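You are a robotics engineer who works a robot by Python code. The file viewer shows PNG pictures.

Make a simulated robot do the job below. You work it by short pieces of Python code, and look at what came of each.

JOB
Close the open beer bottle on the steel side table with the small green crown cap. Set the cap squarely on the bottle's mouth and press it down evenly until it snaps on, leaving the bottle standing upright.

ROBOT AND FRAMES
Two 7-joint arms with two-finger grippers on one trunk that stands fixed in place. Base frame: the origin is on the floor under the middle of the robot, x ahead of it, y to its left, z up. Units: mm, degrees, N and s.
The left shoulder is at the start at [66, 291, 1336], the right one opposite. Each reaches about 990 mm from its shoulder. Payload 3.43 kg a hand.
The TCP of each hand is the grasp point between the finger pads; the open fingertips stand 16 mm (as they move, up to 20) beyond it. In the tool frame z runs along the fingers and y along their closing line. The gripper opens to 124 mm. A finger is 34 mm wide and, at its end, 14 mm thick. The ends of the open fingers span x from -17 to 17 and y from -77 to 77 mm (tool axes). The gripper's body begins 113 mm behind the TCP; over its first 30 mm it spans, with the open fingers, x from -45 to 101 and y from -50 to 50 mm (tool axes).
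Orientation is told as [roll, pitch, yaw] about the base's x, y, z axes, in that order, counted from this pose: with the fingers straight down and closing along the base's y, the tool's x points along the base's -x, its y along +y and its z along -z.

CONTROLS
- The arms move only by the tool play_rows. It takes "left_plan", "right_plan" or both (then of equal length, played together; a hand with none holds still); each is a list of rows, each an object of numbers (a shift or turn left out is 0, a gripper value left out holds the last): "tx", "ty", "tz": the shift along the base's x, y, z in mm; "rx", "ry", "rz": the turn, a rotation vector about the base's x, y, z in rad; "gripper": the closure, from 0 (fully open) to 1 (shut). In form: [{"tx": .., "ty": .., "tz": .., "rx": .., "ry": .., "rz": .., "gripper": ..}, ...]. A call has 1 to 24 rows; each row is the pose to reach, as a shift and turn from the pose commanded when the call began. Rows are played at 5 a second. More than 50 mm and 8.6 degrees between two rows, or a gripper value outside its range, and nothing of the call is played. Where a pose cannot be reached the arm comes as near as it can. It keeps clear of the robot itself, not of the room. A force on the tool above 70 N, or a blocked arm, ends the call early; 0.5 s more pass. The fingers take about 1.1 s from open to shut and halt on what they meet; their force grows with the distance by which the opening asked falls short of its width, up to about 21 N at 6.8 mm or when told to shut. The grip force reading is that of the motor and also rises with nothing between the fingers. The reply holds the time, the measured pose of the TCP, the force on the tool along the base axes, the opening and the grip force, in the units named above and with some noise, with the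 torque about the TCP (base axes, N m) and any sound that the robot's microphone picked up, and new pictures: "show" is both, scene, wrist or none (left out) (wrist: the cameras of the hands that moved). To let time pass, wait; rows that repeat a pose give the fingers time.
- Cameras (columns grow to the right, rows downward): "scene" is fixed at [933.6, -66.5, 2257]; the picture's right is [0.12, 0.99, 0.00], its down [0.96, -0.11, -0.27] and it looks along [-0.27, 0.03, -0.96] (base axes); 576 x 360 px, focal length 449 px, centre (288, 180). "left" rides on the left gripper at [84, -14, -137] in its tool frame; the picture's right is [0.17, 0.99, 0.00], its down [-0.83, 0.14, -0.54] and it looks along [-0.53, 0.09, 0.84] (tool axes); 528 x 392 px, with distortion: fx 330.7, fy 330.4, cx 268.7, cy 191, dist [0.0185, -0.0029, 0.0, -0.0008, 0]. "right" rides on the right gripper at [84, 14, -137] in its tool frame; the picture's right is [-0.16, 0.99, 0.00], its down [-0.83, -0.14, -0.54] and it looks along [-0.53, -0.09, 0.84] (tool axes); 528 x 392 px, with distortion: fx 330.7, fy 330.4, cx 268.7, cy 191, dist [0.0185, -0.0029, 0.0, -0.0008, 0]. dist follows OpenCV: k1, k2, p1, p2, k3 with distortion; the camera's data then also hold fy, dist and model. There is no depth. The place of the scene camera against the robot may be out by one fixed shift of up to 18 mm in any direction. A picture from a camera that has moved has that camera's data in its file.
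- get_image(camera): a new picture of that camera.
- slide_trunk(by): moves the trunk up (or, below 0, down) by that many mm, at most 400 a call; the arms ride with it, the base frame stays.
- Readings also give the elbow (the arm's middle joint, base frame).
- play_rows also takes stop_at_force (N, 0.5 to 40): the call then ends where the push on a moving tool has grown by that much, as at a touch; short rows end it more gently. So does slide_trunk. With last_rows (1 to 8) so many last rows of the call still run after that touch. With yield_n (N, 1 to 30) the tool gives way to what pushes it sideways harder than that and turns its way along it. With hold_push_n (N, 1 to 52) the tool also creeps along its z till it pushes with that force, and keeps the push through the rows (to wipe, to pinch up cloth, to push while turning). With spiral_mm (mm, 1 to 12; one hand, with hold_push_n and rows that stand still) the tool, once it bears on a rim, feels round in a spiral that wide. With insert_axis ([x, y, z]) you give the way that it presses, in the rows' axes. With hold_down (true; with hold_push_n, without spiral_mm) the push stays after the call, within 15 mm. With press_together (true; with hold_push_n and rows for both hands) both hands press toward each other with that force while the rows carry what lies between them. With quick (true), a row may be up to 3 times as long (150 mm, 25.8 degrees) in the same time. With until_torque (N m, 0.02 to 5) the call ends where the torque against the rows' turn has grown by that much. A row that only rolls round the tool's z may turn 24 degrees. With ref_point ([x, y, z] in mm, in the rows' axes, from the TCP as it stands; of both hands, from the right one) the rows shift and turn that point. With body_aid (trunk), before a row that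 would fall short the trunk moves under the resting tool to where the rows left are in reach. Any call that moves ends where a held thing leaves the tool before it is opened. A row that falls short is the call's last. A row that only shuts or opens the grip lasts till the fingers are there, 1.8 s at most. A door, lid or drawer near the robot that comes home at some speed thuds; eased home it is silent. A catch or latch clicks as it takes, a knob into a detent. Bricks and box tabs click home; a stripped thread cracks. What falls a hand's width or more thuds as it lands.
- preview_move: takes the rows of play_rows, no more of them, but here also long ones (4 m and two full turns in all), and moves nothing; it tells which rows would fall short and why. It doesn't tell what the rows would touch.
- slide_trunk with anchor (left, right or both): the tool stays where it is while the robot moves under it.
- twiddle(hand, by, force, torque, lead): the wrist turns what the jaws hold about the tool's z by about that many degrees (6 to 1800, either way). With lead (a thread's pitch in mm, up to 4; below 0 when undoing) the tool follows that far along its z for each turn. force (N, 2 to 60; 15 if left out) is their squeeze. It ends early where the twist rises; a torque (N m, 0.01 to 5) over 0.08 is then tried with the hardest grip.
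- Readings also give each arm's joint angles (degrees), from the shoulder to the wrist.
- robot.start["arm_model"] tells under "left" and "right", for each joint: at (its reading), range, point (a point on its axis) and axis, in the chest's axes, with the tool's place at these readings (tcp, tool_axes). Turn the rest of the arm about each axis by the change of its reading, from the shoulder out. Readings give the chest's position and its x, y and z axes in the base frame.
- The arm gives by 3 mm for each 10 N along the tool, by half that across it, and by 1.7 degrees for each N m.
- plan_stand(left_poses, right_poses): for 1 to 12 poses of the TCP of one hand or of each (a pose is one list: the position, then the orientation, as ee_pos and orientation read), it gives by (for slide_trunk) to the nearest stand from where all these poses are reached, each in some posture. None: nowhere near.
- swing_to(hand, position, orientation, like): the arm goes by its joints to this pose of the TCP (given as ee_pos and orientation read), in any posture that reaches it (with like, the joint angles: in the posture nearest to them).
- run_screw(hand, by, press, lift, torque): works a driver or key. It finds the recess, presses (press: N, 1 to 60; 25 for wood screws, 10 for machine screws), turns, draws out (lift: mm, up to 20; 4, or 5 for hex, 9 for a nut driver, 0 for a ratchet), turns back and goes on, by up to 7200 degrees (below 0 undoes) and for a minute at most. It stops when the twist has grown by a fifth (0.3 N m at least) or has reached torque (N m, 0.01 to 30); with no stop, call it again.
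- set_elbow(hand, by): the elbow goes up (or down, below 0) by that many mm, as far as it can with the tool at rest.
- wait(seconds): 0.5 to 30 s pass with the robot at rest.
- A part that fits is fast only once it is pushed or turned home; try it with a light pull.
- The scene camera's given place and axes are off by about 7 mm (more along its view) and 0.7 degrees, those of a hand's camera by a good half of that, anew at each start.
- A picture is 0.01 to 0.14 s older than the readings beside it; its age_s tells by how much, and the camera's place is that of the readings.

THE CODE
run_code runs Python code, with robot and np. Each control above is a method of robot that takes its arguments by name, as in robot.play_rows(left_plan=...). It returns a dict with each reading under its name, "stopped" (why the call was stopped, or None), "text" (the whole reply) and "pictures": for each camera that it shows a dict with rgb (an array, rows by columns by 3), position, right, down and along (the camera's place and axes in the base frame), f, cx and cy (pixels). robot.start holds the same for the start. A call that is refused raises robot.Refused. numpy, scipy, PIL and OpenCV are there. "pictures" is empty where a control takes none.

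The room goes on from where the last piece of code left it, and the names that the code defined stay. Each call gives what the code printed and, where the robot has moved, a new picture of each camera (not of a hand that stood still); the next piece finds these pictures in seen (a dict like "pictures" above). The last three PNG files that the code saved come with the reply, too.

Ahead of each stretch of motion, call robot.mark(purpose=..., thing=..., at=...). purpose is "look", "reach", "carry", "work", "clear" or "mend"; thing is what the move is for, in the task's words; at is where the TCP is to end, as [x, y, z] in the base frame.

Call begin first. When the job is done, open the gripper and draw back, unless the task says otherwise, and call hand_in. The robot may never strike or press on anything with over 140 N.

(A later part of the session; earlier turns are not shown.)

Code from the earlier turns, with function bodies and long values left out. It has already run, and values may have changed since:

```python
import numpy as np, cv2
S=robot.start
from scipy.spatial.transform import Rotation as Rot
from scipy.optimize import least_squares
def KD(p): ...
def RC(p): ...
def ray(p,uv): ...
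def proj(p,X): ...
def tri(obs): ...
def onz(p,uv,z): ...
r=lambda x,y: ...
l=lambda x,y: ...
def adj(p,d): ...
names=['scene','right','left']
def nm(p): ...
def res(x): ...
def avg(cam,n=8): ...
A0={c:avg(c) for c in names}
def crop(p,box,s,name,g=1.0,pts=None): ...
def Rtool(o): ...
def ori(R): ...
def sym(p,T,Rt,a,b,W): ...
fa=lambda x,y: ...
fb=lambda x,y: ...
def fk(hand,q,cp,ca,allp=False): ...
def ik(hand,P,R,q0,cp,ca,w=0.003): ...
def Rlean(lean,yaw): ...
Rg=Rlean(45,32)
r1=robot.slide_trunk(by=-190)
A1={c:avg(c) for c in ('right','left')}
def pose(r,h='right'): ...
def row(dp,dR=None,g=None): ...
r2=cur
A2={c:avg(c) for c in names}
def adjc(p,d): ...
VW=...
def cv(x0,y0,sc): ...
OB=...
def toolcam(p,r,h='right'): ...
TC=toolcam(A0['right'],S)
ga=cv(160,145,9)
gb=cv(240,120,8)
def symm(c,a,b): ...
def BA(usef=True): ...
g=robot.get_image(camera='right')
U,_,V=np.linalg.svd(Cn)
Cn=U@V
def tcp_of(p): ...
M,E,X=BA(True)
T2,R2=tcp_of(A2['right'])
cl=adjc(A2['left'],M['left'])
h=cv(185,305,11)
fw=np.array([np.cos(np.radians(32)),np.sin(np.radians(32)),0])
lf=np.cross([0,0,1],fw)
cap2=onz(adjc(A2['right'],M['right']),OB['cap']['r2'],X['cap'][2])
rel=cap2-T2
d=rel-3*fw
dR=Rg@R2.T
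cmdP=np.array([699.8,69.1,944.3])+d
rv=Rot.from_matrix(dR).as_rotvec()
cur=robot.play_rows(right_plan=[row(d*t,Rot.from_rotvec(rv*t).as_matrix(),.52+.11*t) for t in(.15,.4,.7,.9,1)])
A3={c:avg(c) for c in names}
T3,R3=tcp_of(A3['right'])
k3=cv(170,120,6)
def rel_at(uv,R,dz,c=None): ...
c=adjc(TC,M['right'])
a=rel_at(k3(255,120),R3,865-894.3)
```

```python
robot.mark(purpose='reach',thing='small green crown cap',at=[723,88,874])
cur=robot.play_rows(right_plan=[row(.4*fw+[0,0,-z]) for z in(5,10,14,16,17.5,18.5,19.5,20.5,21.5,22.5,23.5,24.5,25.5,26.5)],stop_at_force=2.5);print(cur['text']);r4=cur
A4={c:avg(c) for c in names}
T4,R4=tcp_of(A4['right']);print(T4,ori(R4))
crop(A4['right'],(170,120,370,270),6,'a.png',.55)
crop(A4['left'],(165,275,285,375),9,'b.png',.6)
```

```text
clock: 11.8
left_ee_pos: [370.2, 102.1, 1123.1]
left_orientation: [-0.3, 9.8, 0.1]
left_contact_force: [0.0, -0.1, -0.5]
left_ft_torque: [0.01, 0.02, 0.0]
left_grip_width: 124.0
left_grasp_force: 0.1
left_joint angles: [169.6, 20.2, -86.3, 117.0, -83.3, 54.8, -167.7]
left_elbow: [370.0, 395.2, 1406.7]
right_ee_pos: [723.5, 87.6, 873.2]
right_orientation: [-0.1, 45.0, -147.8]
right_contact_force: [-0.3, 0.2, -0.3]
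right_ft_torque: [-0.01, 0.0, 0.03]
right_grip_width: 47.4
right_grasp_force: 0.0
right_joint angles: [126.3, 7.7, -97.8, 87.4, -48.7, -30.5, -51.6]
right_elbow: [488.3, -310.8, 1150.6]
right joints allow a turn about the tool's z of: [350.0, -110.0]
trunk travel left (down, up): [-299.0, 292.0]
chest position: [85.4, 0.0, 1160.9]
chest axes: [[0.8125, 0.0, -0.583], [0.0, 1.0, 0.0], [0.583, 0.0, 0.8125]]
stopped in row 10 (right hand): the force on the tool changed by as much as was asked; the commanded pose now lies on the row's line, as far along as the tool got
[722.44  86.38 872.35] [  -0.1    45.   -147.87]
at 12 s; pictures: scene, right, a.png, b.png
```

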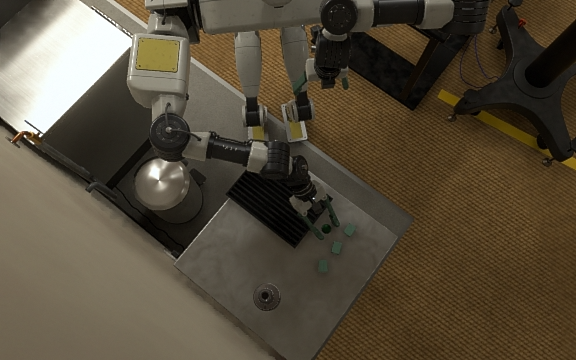

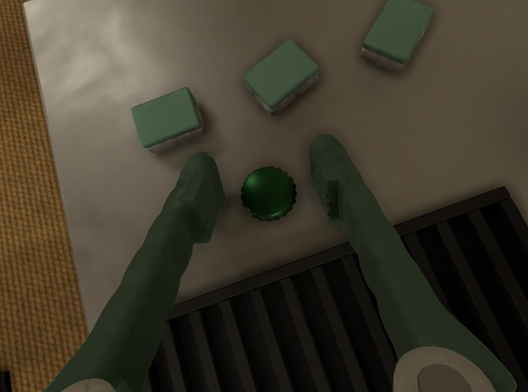

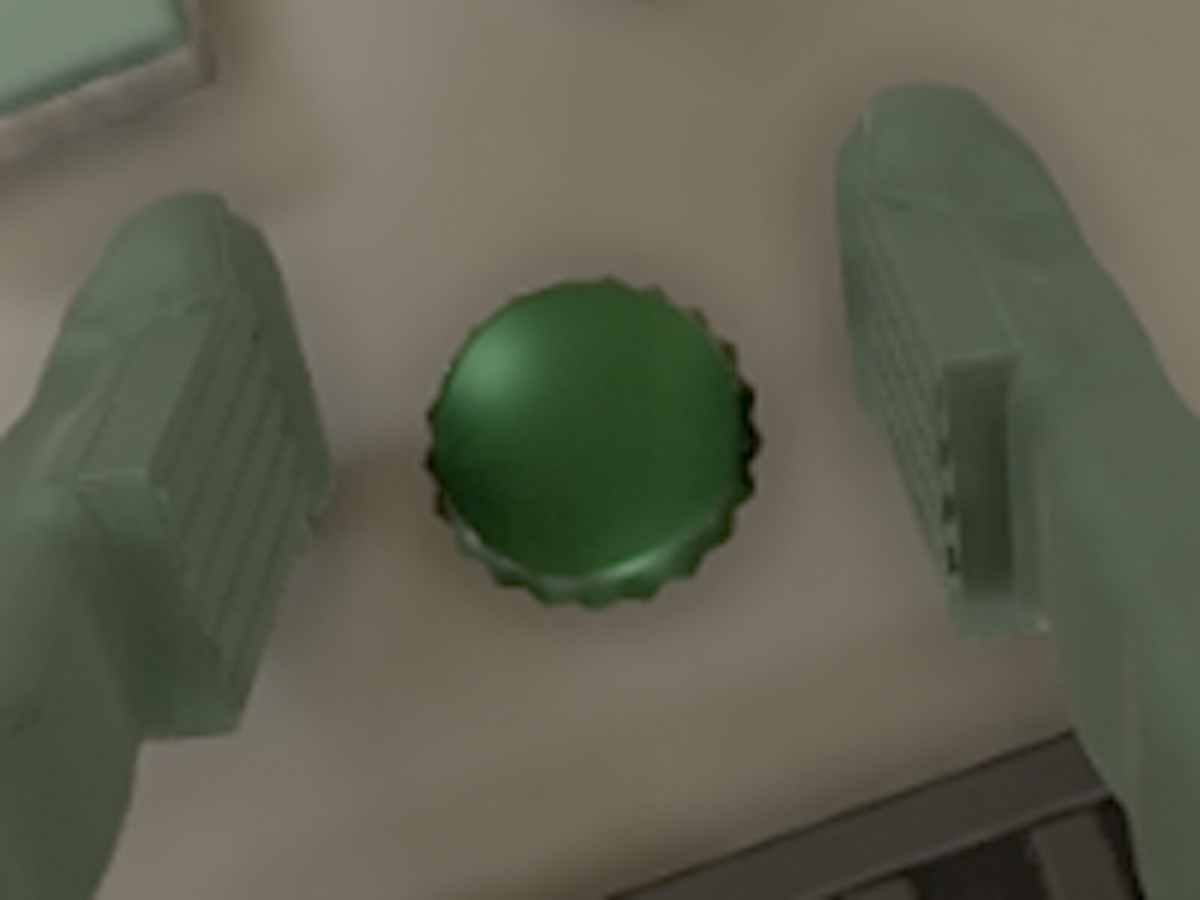

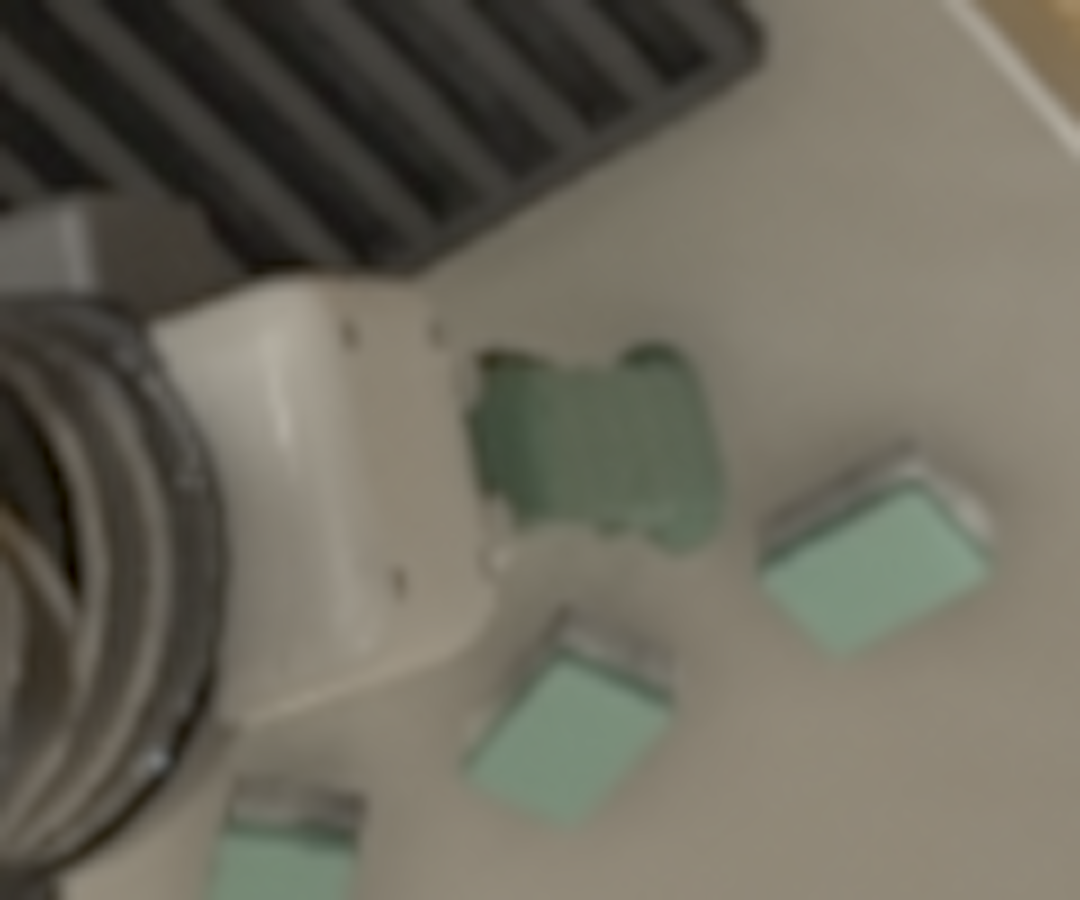

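```python
robot.mark(purpose='reach',thing='small green crown cap',at=[723,87,873])
cur=robot.play_rows(right_plan=[row([0,0,0],None,g) for g in(.7,.76,.84)]);print(cur['text']);r5=cur
A5={c:avg(c) for c in ['right']}
T5,R5=tcp_of(A5['right']);print(T5,ori(R5))
crop(A5['right'],(170,120,370,270),6,'a.png',.55)
```

```text
clock: 13.4
left_ee_pos: [370.2, 102.1, 1123.1]
left_orientation: [-0.3, 9.8, 0.1]
left_contact_force: [1.3, -1.0, 0.2]
left_mean force: [-0.11, 0.21, -0.02]
left_ft_torque: [-0.02, 0.03, -0.01]
left_grip_width: 124.0
left_grasp_force: 0.1
left_joint angles: [169.6, 20.2, -86.3, 117.0, -83.3, 54.8, -167.7]
left_elbow: [370.0, 395.2, 1406.7]
right_ee_pos: [723.5, 87.6, 873.2]
right_orientation: [-0.1, 45.0, -147.8]
right_contact_force: [0.3, -0.2, 0.1]
right_mean force: [-0.21, 0.04, 0.01]
right_ft_torque: [-0.01, -0.01, -0.01]
right_grip_width: 27.5
right_grasp_force: 20.9
right_joint angles: [126.3, 7.7, -97.8, 87.4, -48.7, -30.5, -51.6]
right_elbow: [488.3, -310.8, 1150.6]
right joints allow a turn about the tool's z of: [350.0, -110.0]
trunk travel left (down, up): [-299.0, 292.0]
chest position: [85.4, 0.0, 1161.0]
chest axes: [[0.8125, 0.0, -0.583], [0.0, 1.0, 0.0], [0.583, 0.0, 0.8125]]
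[722.31  86.35 872.23] [  -0.1    44.98 -147.87]
at 13 s; pictures: scene, right, a.png
```

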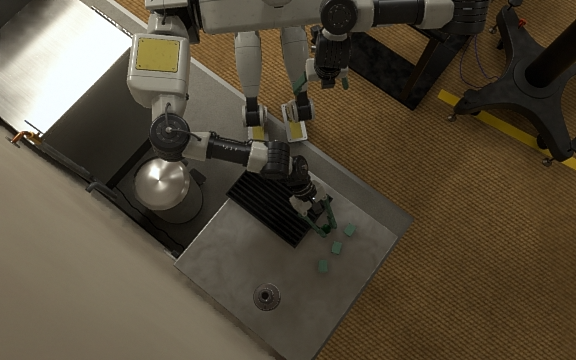

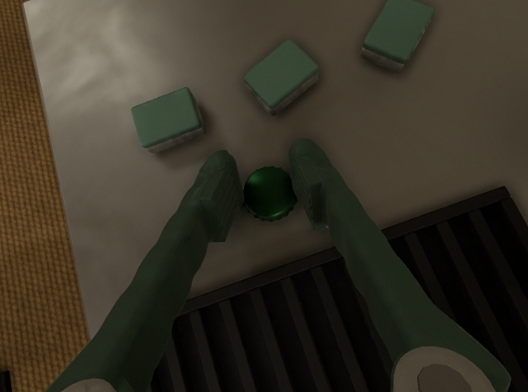

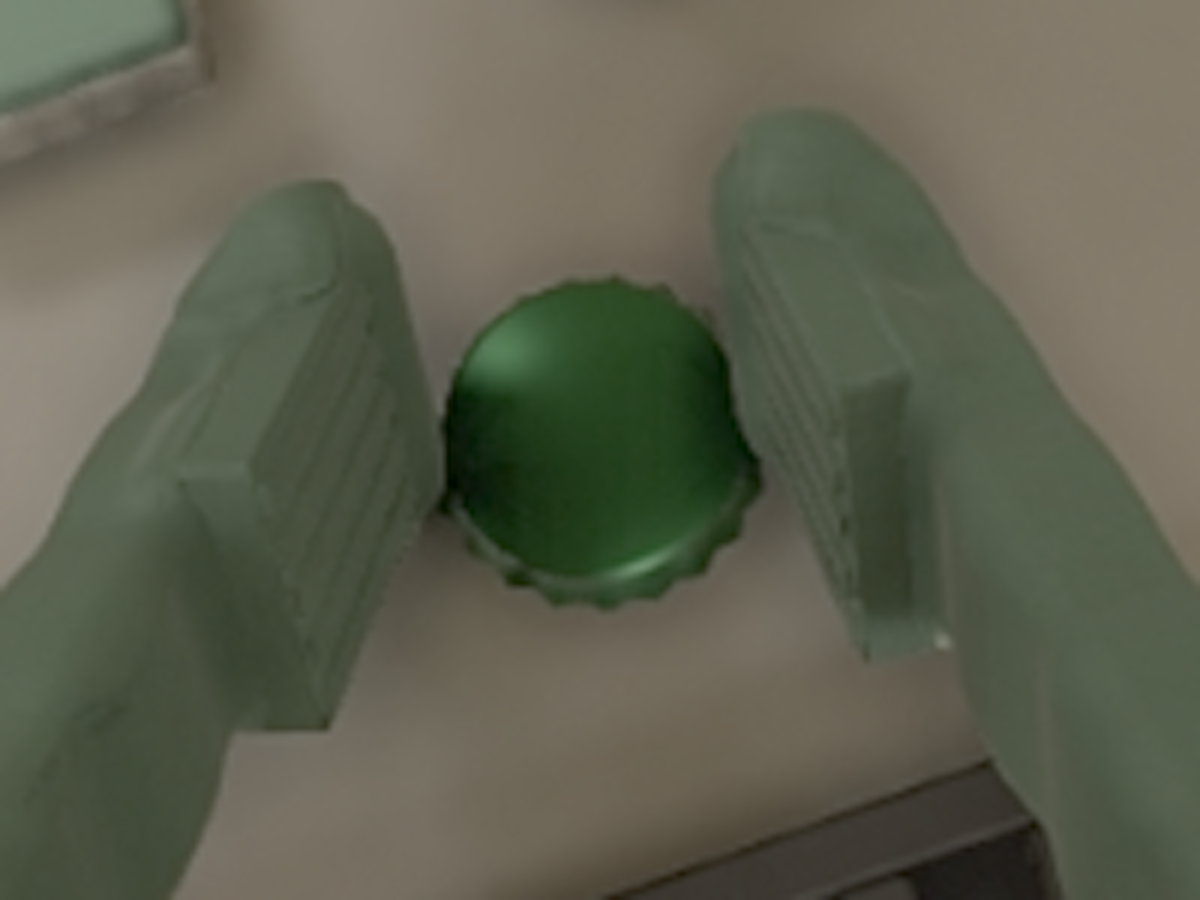

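```python
robot.mark(purpose='carry',thing='small green crown cap',at=[907,-115,1135])
cur=robot.play_rows(right_plan=[row(p) for p in([0,0,5],[0,0,16],[1,-1,33],[4,-3,55])]);print(cur['text']);r6=cur
A6={c:avg(c) for c in names}
crop(A6['right'],(170,120,370,270),6,'a.png',.55)
crop(A6['left'],(165,290,285,390),9,'b.png',.6)
```

```text
clock: 14.7
left_ee_pos: [370.1, 102.1, 1123.1]
left_orientation: [-0.3, 9.8, 0.1]
left_contact_force: [1.1, 0.8, -0.4]
left_ft_torque: [-0.04, 0.01, 0.03]
left_grip_width: 124.0
left_grasp_force: 0.1
left_joint angles: [169.6, 20.2, -86.3, 117.0, -83.3, 54.8, -167.7]
left_elbow: [370.0, 395.2, 1406.7]
right_ee_pos: [726.4, 84.8, 928.4]
right_orientation: [-0.2, 44.8, -147.8]
right_contact_force: [-0.2, 0.0, -0.6]
right_ft_torque: [0.02, 0.0, 0.01]
right_grip_width: 27.5
right_grasp_force: 20.0
right_joint angles: [130.6, 8.0, -93.8, 87.8, -54.6, -27.1, -49.1]
right_elbow: [487.4, -312.8, 1180.4]
right joints allow a turn about the tool's z of: [350.0, -140.0]
trunk travel left (down, up): [-299.0, 292.0]
chest position: [85.3, 0.0, 1161.0]
chest axes: [[0.8125, 0.0, -0.5829], [0.0, 1.0, 0.0], [0.5829, 0.0, 0.8125]]
at 15 s; pictures: scene, right, a.png, b.png
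```

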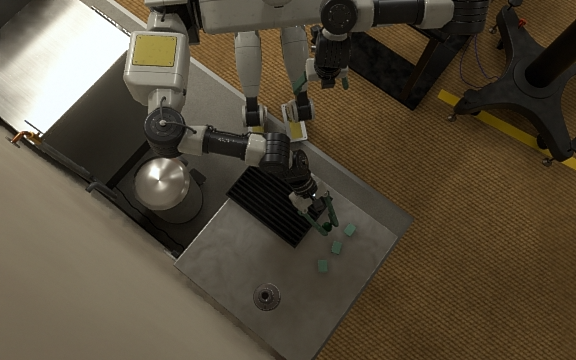

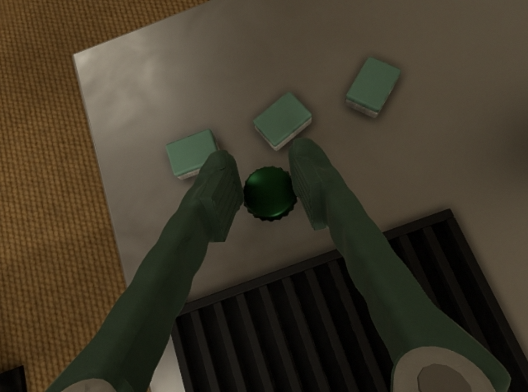

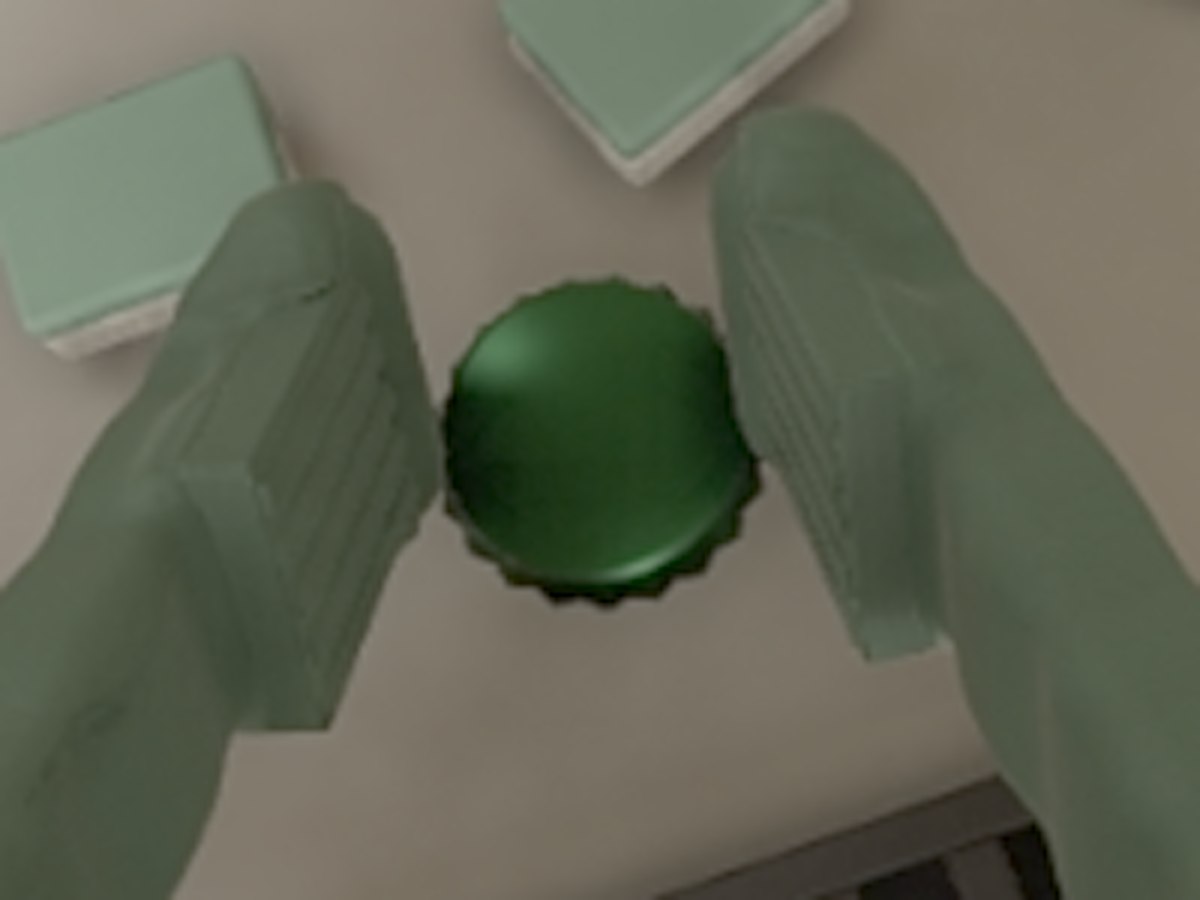

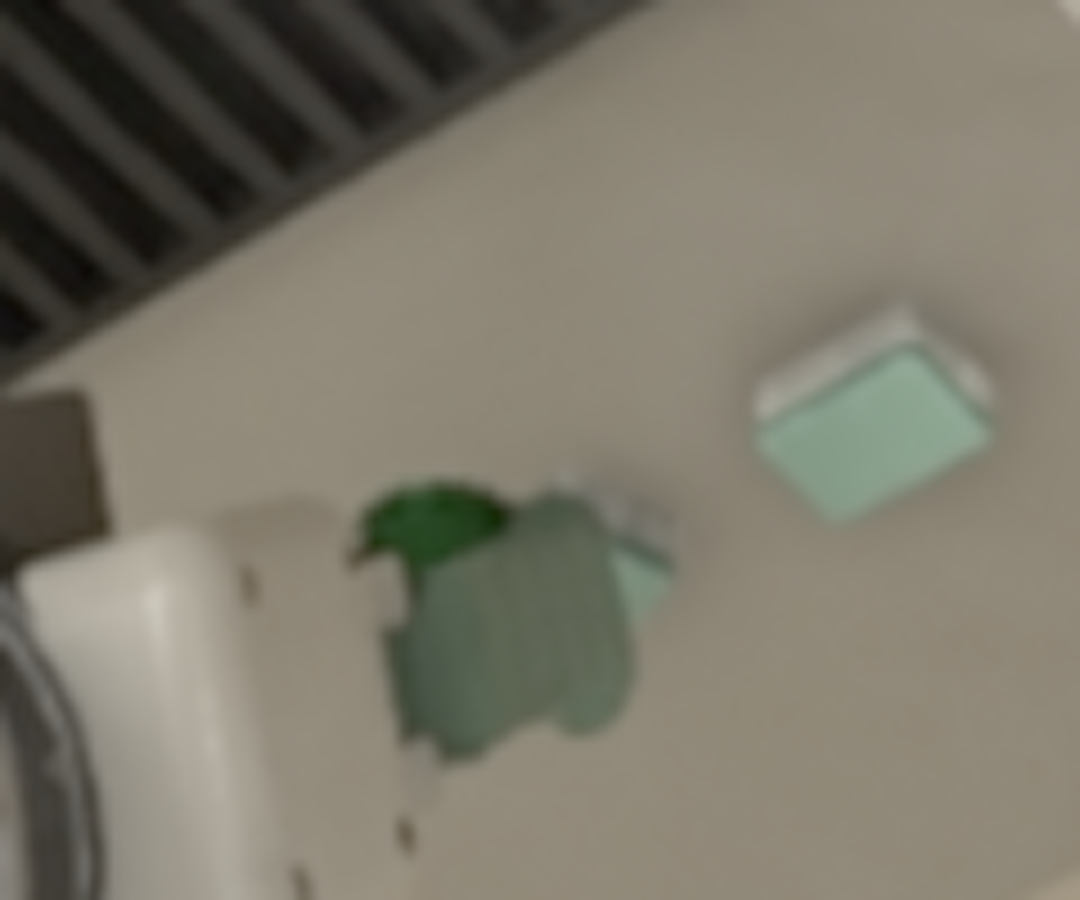

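```python
YAW=18
fw=np.array([np.cos(np.radians(YAW)),np.sin(np.radians(YAW)),0]);lf=np.cross([0,0,1],fw)
Pa,Ra=pose(cur);Pb=np.array([909.6,-114,1163])-80*fw
C1=Pa+[15,-20,130];C2=Pb+[-55,45,0]
N=16;v=np.minimum(1,np.minimum(np.arange(1,N+1),np.arange(N,0,-1))/3.);ts=np.cumsum(v)/v.sum()
rows=[row((1-t)**3*Pa+3*t*(1-t)**2*C1+3*t*t*(1-t)*C2+t**3*Pb-Pa,Rot.from_euler('z',(YAW-32.15)*t,degrees=True).as_matrix()) for t in ts]
Rz=Rot.from_euler('z',YAW-32.15,degrees=True).as_matrix()
pv=robot.preview_move(right_plan=rows+[row(Pb+85*fw-Pa,Rz),row(Pb+90*fw-Pa+[0,0,-50],Rz)]);print(pv['text'])
if 'every row' in pv['text']:
    cur=robot.play_rows(right_plan=rows);print(cur['text']);r7=cur
    A7={c:avg(c) for c in names}
    print(tcp_of(A7['right'])[0],Pb)
    crop(A7['right'],(140,0,400,250),4,'a.png',.6)
```

```text
every row is in reach
clock: 18.2
left_ee_pos: [370.3, 102.1, 1123.1]
left_orientation: [-0.3, 9.8, 0.1]
left_contact_force: [1.0, -0.9, -0.5]
left_ft_torque: [-0.02, 0.01, 0.0]
left_grip_width: 124.0
left_grasp_force: 0.0
left_joint angles: [169.6, 20.2, -86.3, 117.0, -83.4, 54.9, -167.8]
left_elbow: [370.0, 395.2, 1406.7]
right_ee_pos: [833.8, -139.5, 1162.7]
right_orientation: [0.3, 45.0, -161.7]
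right_contact_force: [-0.9, 0.1, 0.9]
right_ft_torque: [-0.01, 0.02, 0.0]
right_grip_width: 27.5
right_grasp_force: 20.7
right_joint angles: [149.8, 21.5, -87.4, 70.3, -70.1, -6.6, -58.0]
right_elbow: [439.3, -398.5, 1299.8]
right joints allow a turn about the tool's z of: [240.0, -130.0]
trunk travel left (down, up): [-299.0, 292.0]
chest position: [85.6, 0.0, 1160.7]
chest axes: [[0.8123, 0.0, -0.5833], [0.0, 1.0, 0.0], [0.5833, 0.0, 0.8123]]
[ 834.61 -141.11 1162.38] [ 833.52 -138.72 1163.  ]
at 18 s; pictures: scene, right, a.png
```

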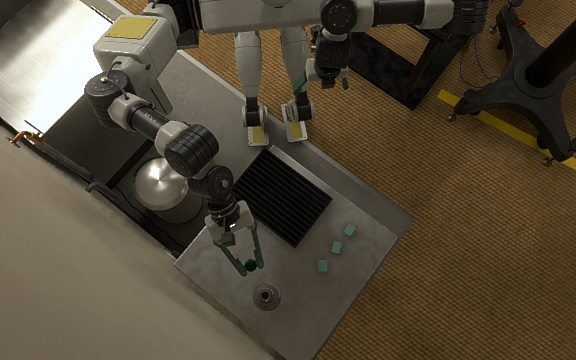

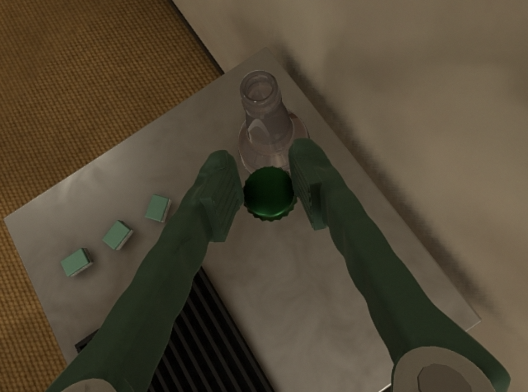

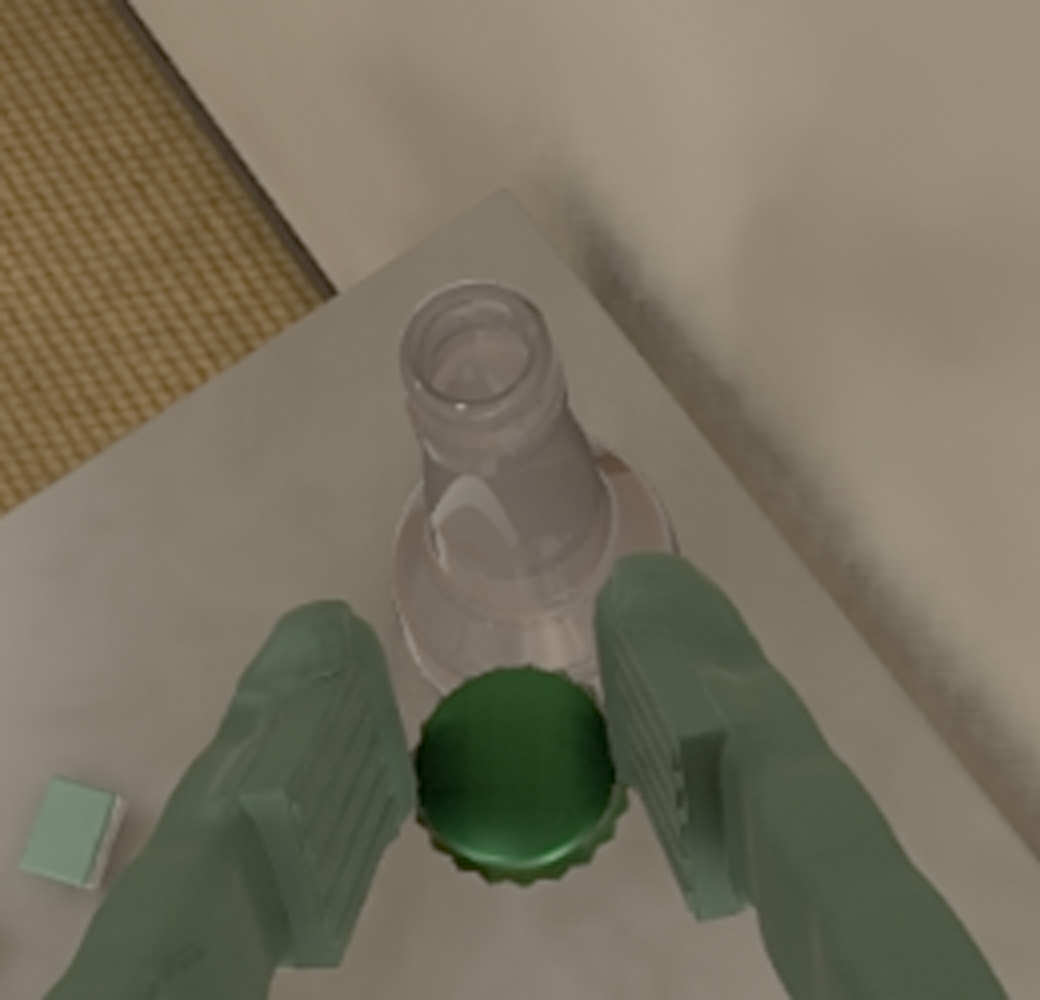

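```python
A7['scene']=avg('scene',24)
def cropn(p,box,s,name,pts=None,lo=.5,hi=99.5):
    q=dict(p);a=p['rgbf'];sub=a[box[1]:box[3],box[0]:box[2]];l_,h_=np.percentile(sub,[lo,hi]);q['rgbf']=(a-l_)/(h_-l_)*255;crop(q,box,s,name,.8,pts)
cropn(A7['right'],(230,60,290,120),16,'a.png')
cropn(A7['scene'],(232,252,292,316),16,'b.png')
cropn(A7['right'],(0,180,200,290),5,'c.png')
```

```text
at 18 s; pictures: a.png, b.png, c.png
```

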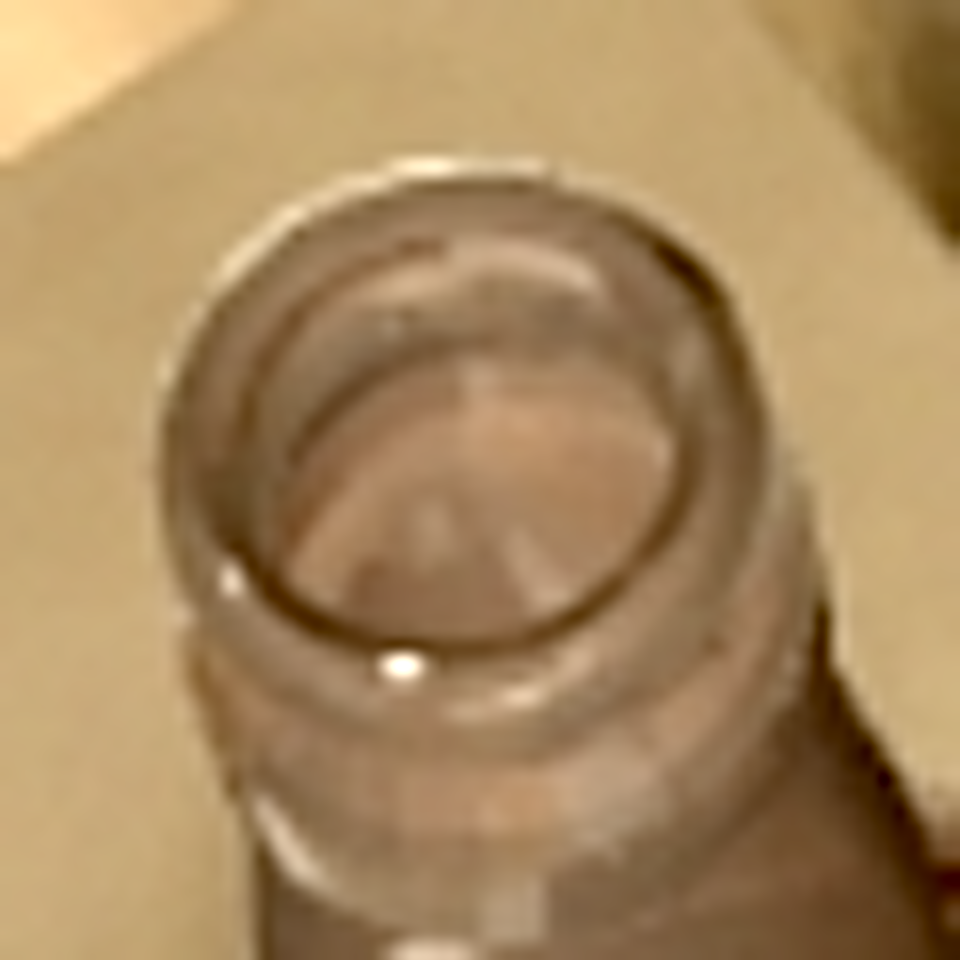

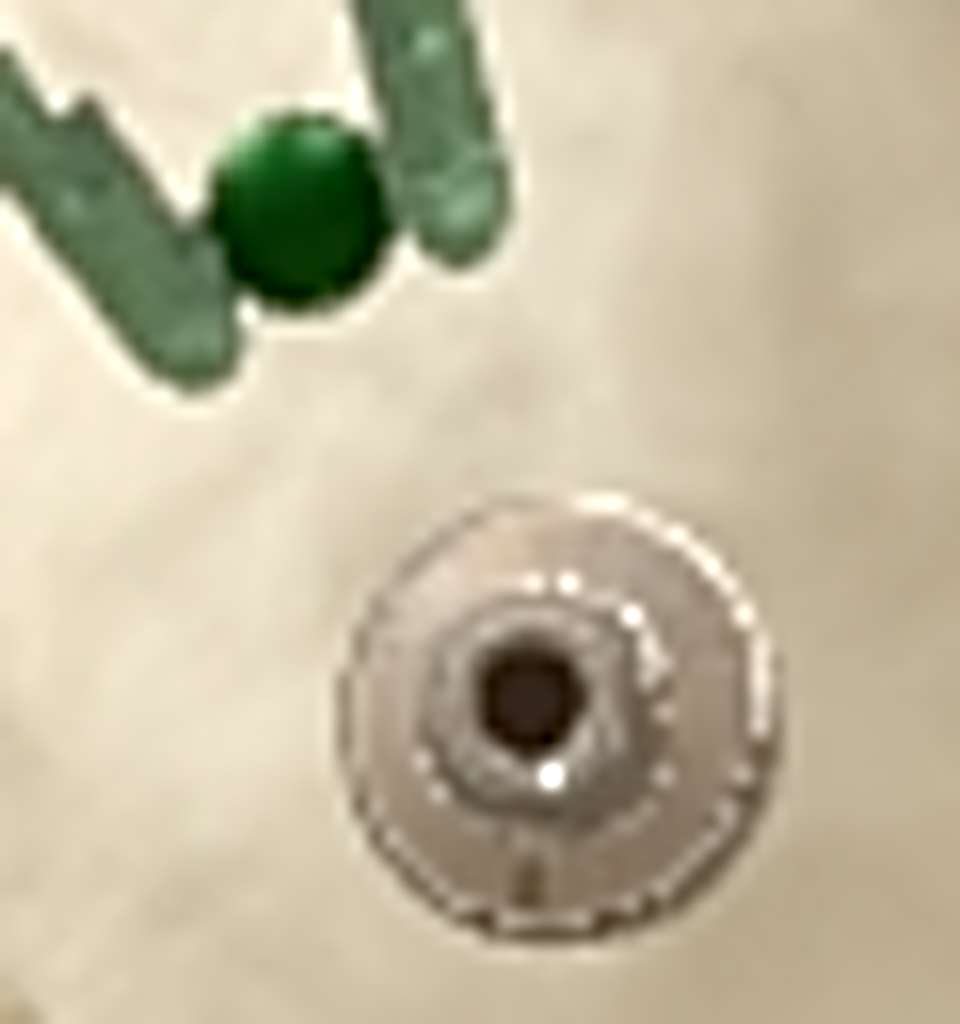

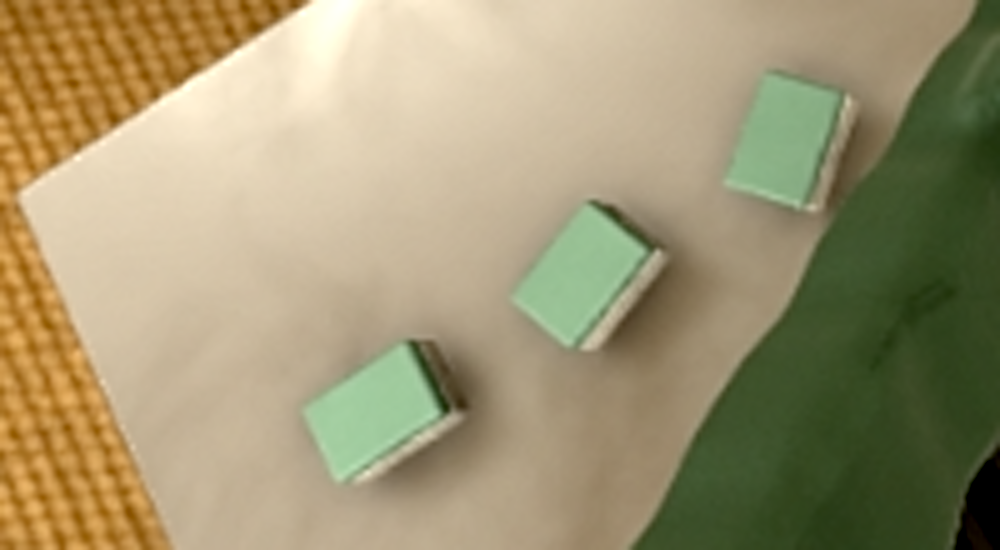

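```python
m7=cv(230,60,16);s7=cv(232,252,16);t7=cv(0,180,5)
VW['r7']=('right',A7['right'])
OB['mouth']['r7']=m7(462,443);OB['mouth']['s']=s7(529,695)
OB['b1']['r7']=t7(784,139);OB['b2']['r7']=t7(580,274);OB['b3']['r7']=t7(374,411);OB['tc1']['r7']=t7(17,194);OB['tc3']['r7']=cv(140,0,4)(505,186)
M,E,X=BA(True)
T7,R7=tcp_of(A7['right']);SC=adjc(A7['scene'],M['scene'])
capb=rel_at(k3(599,441),R5,-23);capt=rel_at(k3(594,430),R5,-17);print('cap rel',capb,capt)
cap_tool=R5.T@np.r_[(capb[:2]+capt[:2])/2,-23];print(cap_tool)
def fitc(pts,R,dz):
    Q=np.array([rel_at(uv,R,dz)[:2] for uv in pts]);so=least_squares(lambda x:np.linalg.norm(Q-x[:2],axis=1)-x[2],np.r_[Q.mean(0),10]);return so.x,np.std(so.fun)
inner=[m7(*z) for z in((430,245),(340,285),(280,350),(243,430),(228,510),(260,585),(330,635),(450,652),(560,622),(640,555),(685,470),(692,400),(660,320),(590,258),(510,238))]
outer=[m7(*z) for z in((160,470),(170,380),(220,280),(300,205),(420,165),(540,168),(660,225),(735,315),(772,430),(172,560))]
for zm in(1112,1116,1120):
    ds=onz(SC,s7(529,695),zm-5)-onz(SC,s7(301,211),1162.6-20)
    a,e=fitc(inner,R7,zm-.5-1162.6);b,e2=fitc(outer,R7,zm-2-1162.6);cr=R7@cap_tool
    print(zm,'scene',ds[:2],'inner',a[:2]-cr[:2],a[2],e,'outer',b[:2]-cr[:2],b[2],e2)
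print('cap normal',R7@R5.T@[0,0,1]*57.3)
```

```text
cost 36.7459306048398
scene [ 3.28 16.81 -1.78  0.13  0.29  0.25] [5.   5.69 5.05 0.23 0.21 0.21]
right [ 1.73 -1.41 -3.74  0.2   0.18 -0.22] [0.35 1.1  1.74 0.1  0.07 0.06]
left [-2.21  1.65  3.06 -0.09  0.17 -0.19] [1.71 1.57 1.74 0.14 0.13 0.12]
cap [724.8   87.69 855.23] [1.01 0.76 2.22]
mouth [ 913.21 -114.33 1116.28] [1.44 0.63 1.89]
matF [775.2  -18.76 860.71] [1.16 0.57 2.21]
matL [632.06 123.33 860.65] [2.08 1.17 3.17]
matR [ 575.9  -215.82  859.98] [4.76 1.71 7.62]
b1 [837.63  59.89 864.47] [1.2  0.7  2.09]
b2 [787.86 109.17 864.43] [1.09 0.8  2.09]
b3 [738.47 158.91 864.42] [1.   0.92 2.1 ]
tc1 [776.8  307.95 849.8 ] [1.18 1.4  2.27]
tc0 [425.07 -43.79 848.81] [0.89 0.7  2.59]
tc3 [1128.72  -42.74  849.43] [2.16 0.94 2.59]
[  86.88   16.24 -139.39]
(array([ 12.58, -57.06, -20.23]), np.float64(-0.12117682191000187))
(array([-12.03, -56.95, -20.65]), np.float64(-0.031085298135838962))
(array([ 12.53, -65.04,   6.99]), np.float64(0.5291054870788513))
(array([ 12.74, -33.21, -18.89]), np.float64(-0.7182642729979578))
(array([-11.91, -33.04, -19.42]), np.float64(0.19571552835006656))
(array([ 13.32, -33.34,   7.14]), np.float64(-0.43339372430900397))
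cap rel [  3.01   1.78 -23.  ] [  2.92   1.49 -17.  ]
[-13.87   0.22  18.66]
1112 scene [74.25 25.19] inner [78.7  27.21] 10.159938436246614 0.35534747372344166 outer [79.81 27.78] 13.696994917572223 0.20766560490651365
1116 scene [74.38 25.36] inner [76.57 26.18] 9.967476237013509 0.34861603959923343 outer [77.67 26.75] 13.439359560632877 0.2037594924673704
1120 scene [74.52 25.53] inner [74.43 25.15] 9.77501403779302 0.3418846054750272 outer [75.53 25.72] 13.181724203829095 0.19985338002822395
cap normal [-0.16  0.33 57.3 ]
at 18 s; pictures: none, as the robot has not moved
```

```python
def level(R):
    n=R@R5.T@[0,0,1];return np.cross(n,[0,0,1])
def line(d,rv=(0,0,0),ts=(.15,.45,.8,1),g=None): return [row(np.array(d)*t,Rot.from_rotvec(np.array(rv)*t).as_matrix(),g) for t in ts]
robot.mark(purpose='carry',thing='small green crown cap',at=[909,-114,1138])
d8=np.array([41,14,-8.])
cur=robot.play_rows(right_plan=line(d8,level(R7)));print(cur['text']);r8=cur
A8={c:avg(c,16) for c in ('scene','right')};T8,R8=tcp_of(A8['right']);print(T8,T8-T7,ori(R8))
cropn(A8['right'],(230,110,300,180),14,'a.png')
cropn(A8['scene'],(232,252,292,316),16,'b.png')
```

```text
clock: 19.4
left_ee_pos: [370.2, 102.1, 1123.2]
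left_orientation: [-0.3, 9.7, 0.1]
left_contact_force: [-0.9, -0.9, -0.7]
left_ft_torque: [0.03, -0.03, 0.01]
left_grip_width: 124.0
left_grasp_force: 0.1
left_joint angles: [169.6, 20.2, -86.3, 117.0, -83.4, 54.9, -167.8]
left_elbow: [370.0, 395.2, 1406.7]
right_ee_pos: [873.1, -124.7, 1156.1]
right_orientation: [-0.4, 45.1, -162.6]
right_contact_force: [-0.2, -0.4, 0.1]
right_ft_torque: [-0.02, 0.0, 0.0]
right_grip_width: 27.5
right_grasp_force: 20.6
right_joint angles: [148.7, 15.3, -89.3, 57.5, -66.8, -4.3, -63.6]
right_elbow: [452.0, -362.1, 1298.1]
right joints allow a turn about the tool's z of: [250.0, -140.0]
trunk travel left (down, up): [-299.0, 292.0]
chest position: [85.4, 0.0, 1160.7]
chest axes: [[0.8124, 0.0, -0.5831], [0.0, 1.0, 0.0], [0.5831, 0.0, 0.8124]]
[ 873.34 -125.19 1156.08] [38.73 15.92 -6.3 ] [  -0.32   45.14 -162.57]
at 19 s; pictures: scene, right, a.png, b.png
```

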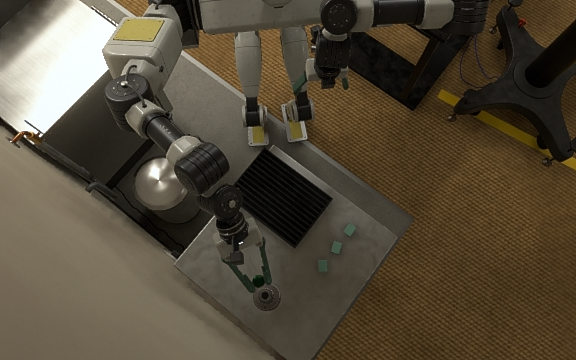

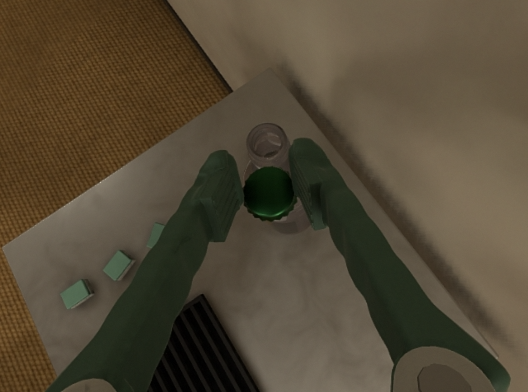

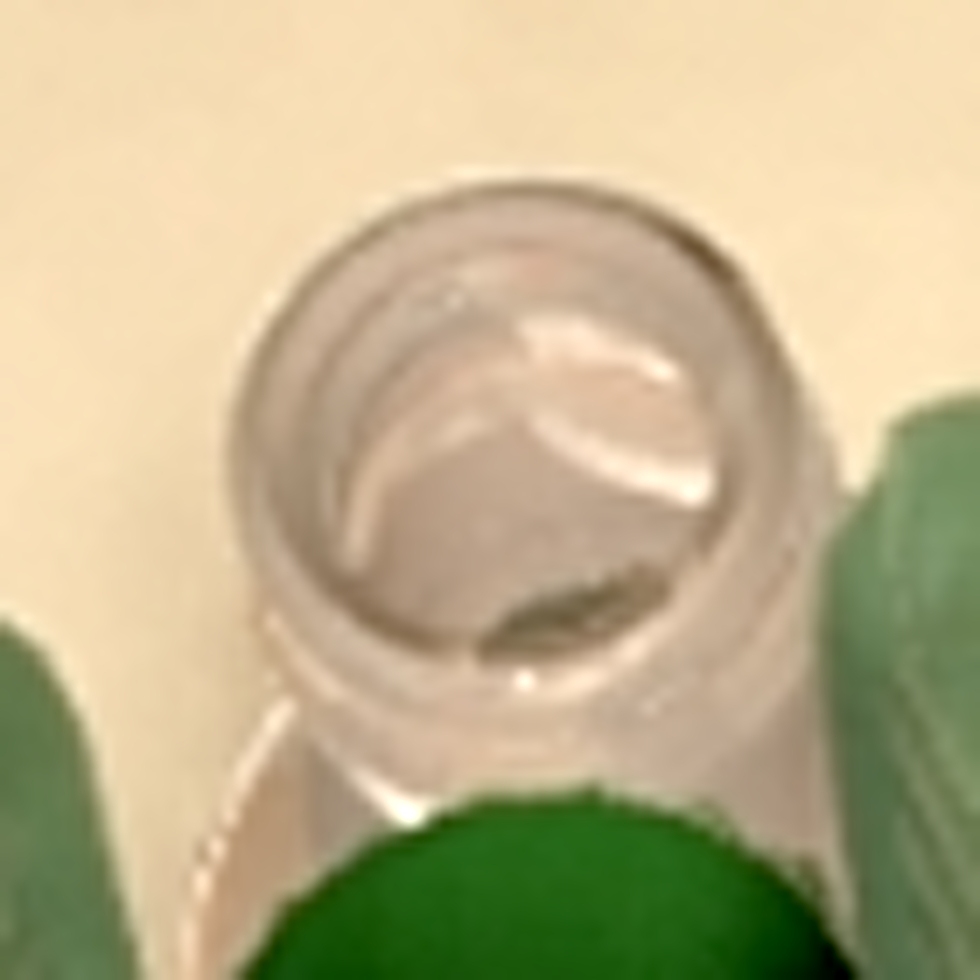

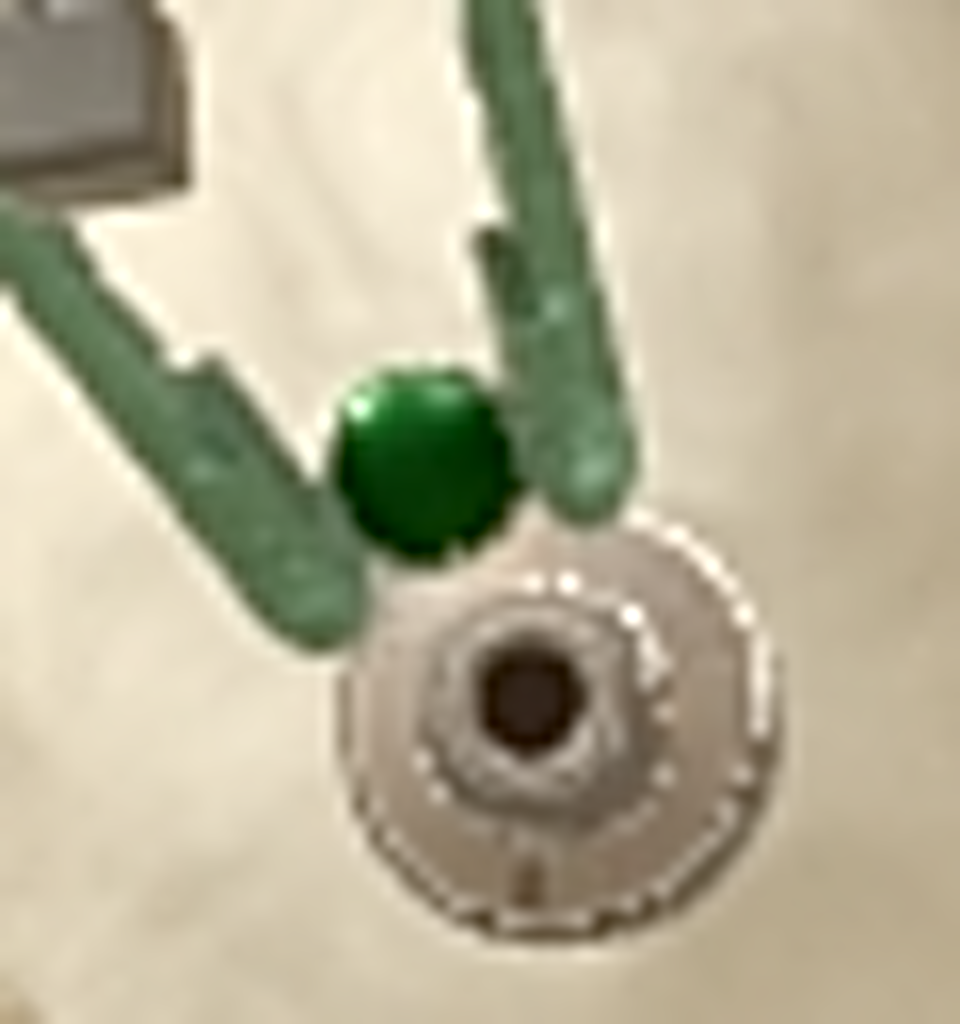

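```python
m8=cv(230,110,14)
outer8=[m8(*z) for z in((226,460),(240,380),(285,295),(360,222),(450,184),(540,177),(620,192),(700,237),(760,305),(795,385),(240,540))]
inner8=[m8(*z) for z in((520,243),(420,268),(350,330),(305,420),(302,510),(345,595),(420,648),(510,662),(600,640),(680,580),(730,490),(728,400))]
P7=np.array(r7['right_ee_pos']);P8=np.array(r8['right_ee_pos'])
for zm in(1112,1116,1120,1124):
    cs=onz(SC,s7(424,463),1156.1-20);ds=onz(SC,s7(529,695),zm-5)-cs
    a,e=fitc(inner8,R8,zm-.5-1156.1);b,e2=fitc(outer8,R8,zm-2-1156.1);cr=R8@cap_tool
    b7,_=fitc(outer,R7,zm-2-1162.6)
    print(zm,'scene',ds[:2],'inner',a[:2]-cr[:2],round(a[2],2),'outer',b[:2]-cr[:2],round(b[2],2),round(e2,2),'abs',b[:2]+P8[:2],b7[:2]+P7[:2],b7[:2]+T7[:2])
print(cs-onz(SC,s7(301,211),1162.6-20),P8-P7,level(R8)*57.3)
```

```text
1112 scene [34.97 10.86] inner [37.65 12.17] 10.36 outer [38.5  12.73] 13.64 0.07 abs [ 914.92 -111.05] [ 916.95 -110.99] [ 917.76 -112.61]
1116 scene [35.11 11.03] inner [36.25 11.38] 10.16 outer [37.09 11.93] 13.38 0.07 abs [ 913.51 -111.85] [ 914.81 -112.02] [ 915.62 -113.64]
1120 scene [35.24 11.21] inner [34.85 10.58] 9.96 outer [35.68 11.13] 13.11 0.06 abs [ 912.1  -112.65] [ 912.67 -113.05] [ 913.48 -114.66]
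1124 scene [35.38 11.38] inner [33.45  9.79] 9.75 outer [34.27 10.33] 12.85 0.06 abs [ 910.7  -113.45] [ 910.53 -114.08] [ 911.34 -115.69]
[39.27 14.33 -6.5 ] [39.3 14.8 -6.6] [-0.2  0.1  0. ]
at 19 s; pictures: none, as the robot has not moved
```

```python
MO=P8[:2]+(R8@cap_tool)[:2]+[35.35,11.05];print(MO)
cur=robot.play_rows(right_plan=[row(p) for p in([5.3,1.7,-.3],[16,5,-1.5],[27,8.5,-3.5],[33,10.3,-5.5],[35.35,11.05,-7])]);print(cur['text']);r9=cur
A9={c:avg(c,16) for c in ('scene','right')};T9,R9=tcp_of(A9['right']);P9=np.array(cur['right_ee_pos']);print(T9,ori(R9),'cap',P9+R9@cap_tool,level(R9)*57.3)
crop(A9['right'],(170,120,370,270),6,'a.png',.55)
cropn(A9['scene'],(232,252,292,316),16,'b.png',pts=[s7(529,695)+6.3*np.array([np.cos(t),np.sin(t)]) for t in np.linspace(0,6.28,60)])
```

```text
[ 911.77 -112.73]
clock: 20.8
left_ee_pos: [370.3, 102.2, 1123.1]
left_orientation: [-0.3, 9.8, 0.1]
left_contact_force: [-0.4, 0.3, 0.0]
left_ft_torque: [0.0, 0.03, 0.0]
left_grip_width: 124.0
left_grasp_force: 0.1
left_joint angles: [169.6, 20.2, -86.3, 117.0, -83.4, 54.9, -167.8]
left_elbow: [370.0, 395.2, 1406.7]
right_ee_pos: [910.7, -113.6, 1149.4]
right_orientation: [-0.4, 45.1, -162.6]
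right_contact_force: [-0.7, -0.2, 0.5]
right_ft_torque: [0.02, -0.01, 0.0]
right_grip_width: 27.5
right_grasp_force: 20.5
right_joint angles: [147.7, 7.7, -92.3, 41.7, -63.6, 0.4, -70.5]
right_elbow: [460.1, -313.2, 1293.1]
right joints allow a turn about the tool's z of: [360.0, -140.0]
trunk travel left (down, up): [-299.0, 292.0]
chest position: [85.6, 0.1, 1160.7]
chest axes: [[0.8123, -0.0001, -0.5832], [0.0, 1.0, -0.0001], [0.5832, 0.0001, 0.8123]]
[ 909.04 -113.51 1148.49] [  -0.42   45.13 -162.62] cap [ 914.01 -112.65 1126.41] [-0.26  0.07  0.  ]
at 21 s; pictures: scene, right, a.png, b.png
```

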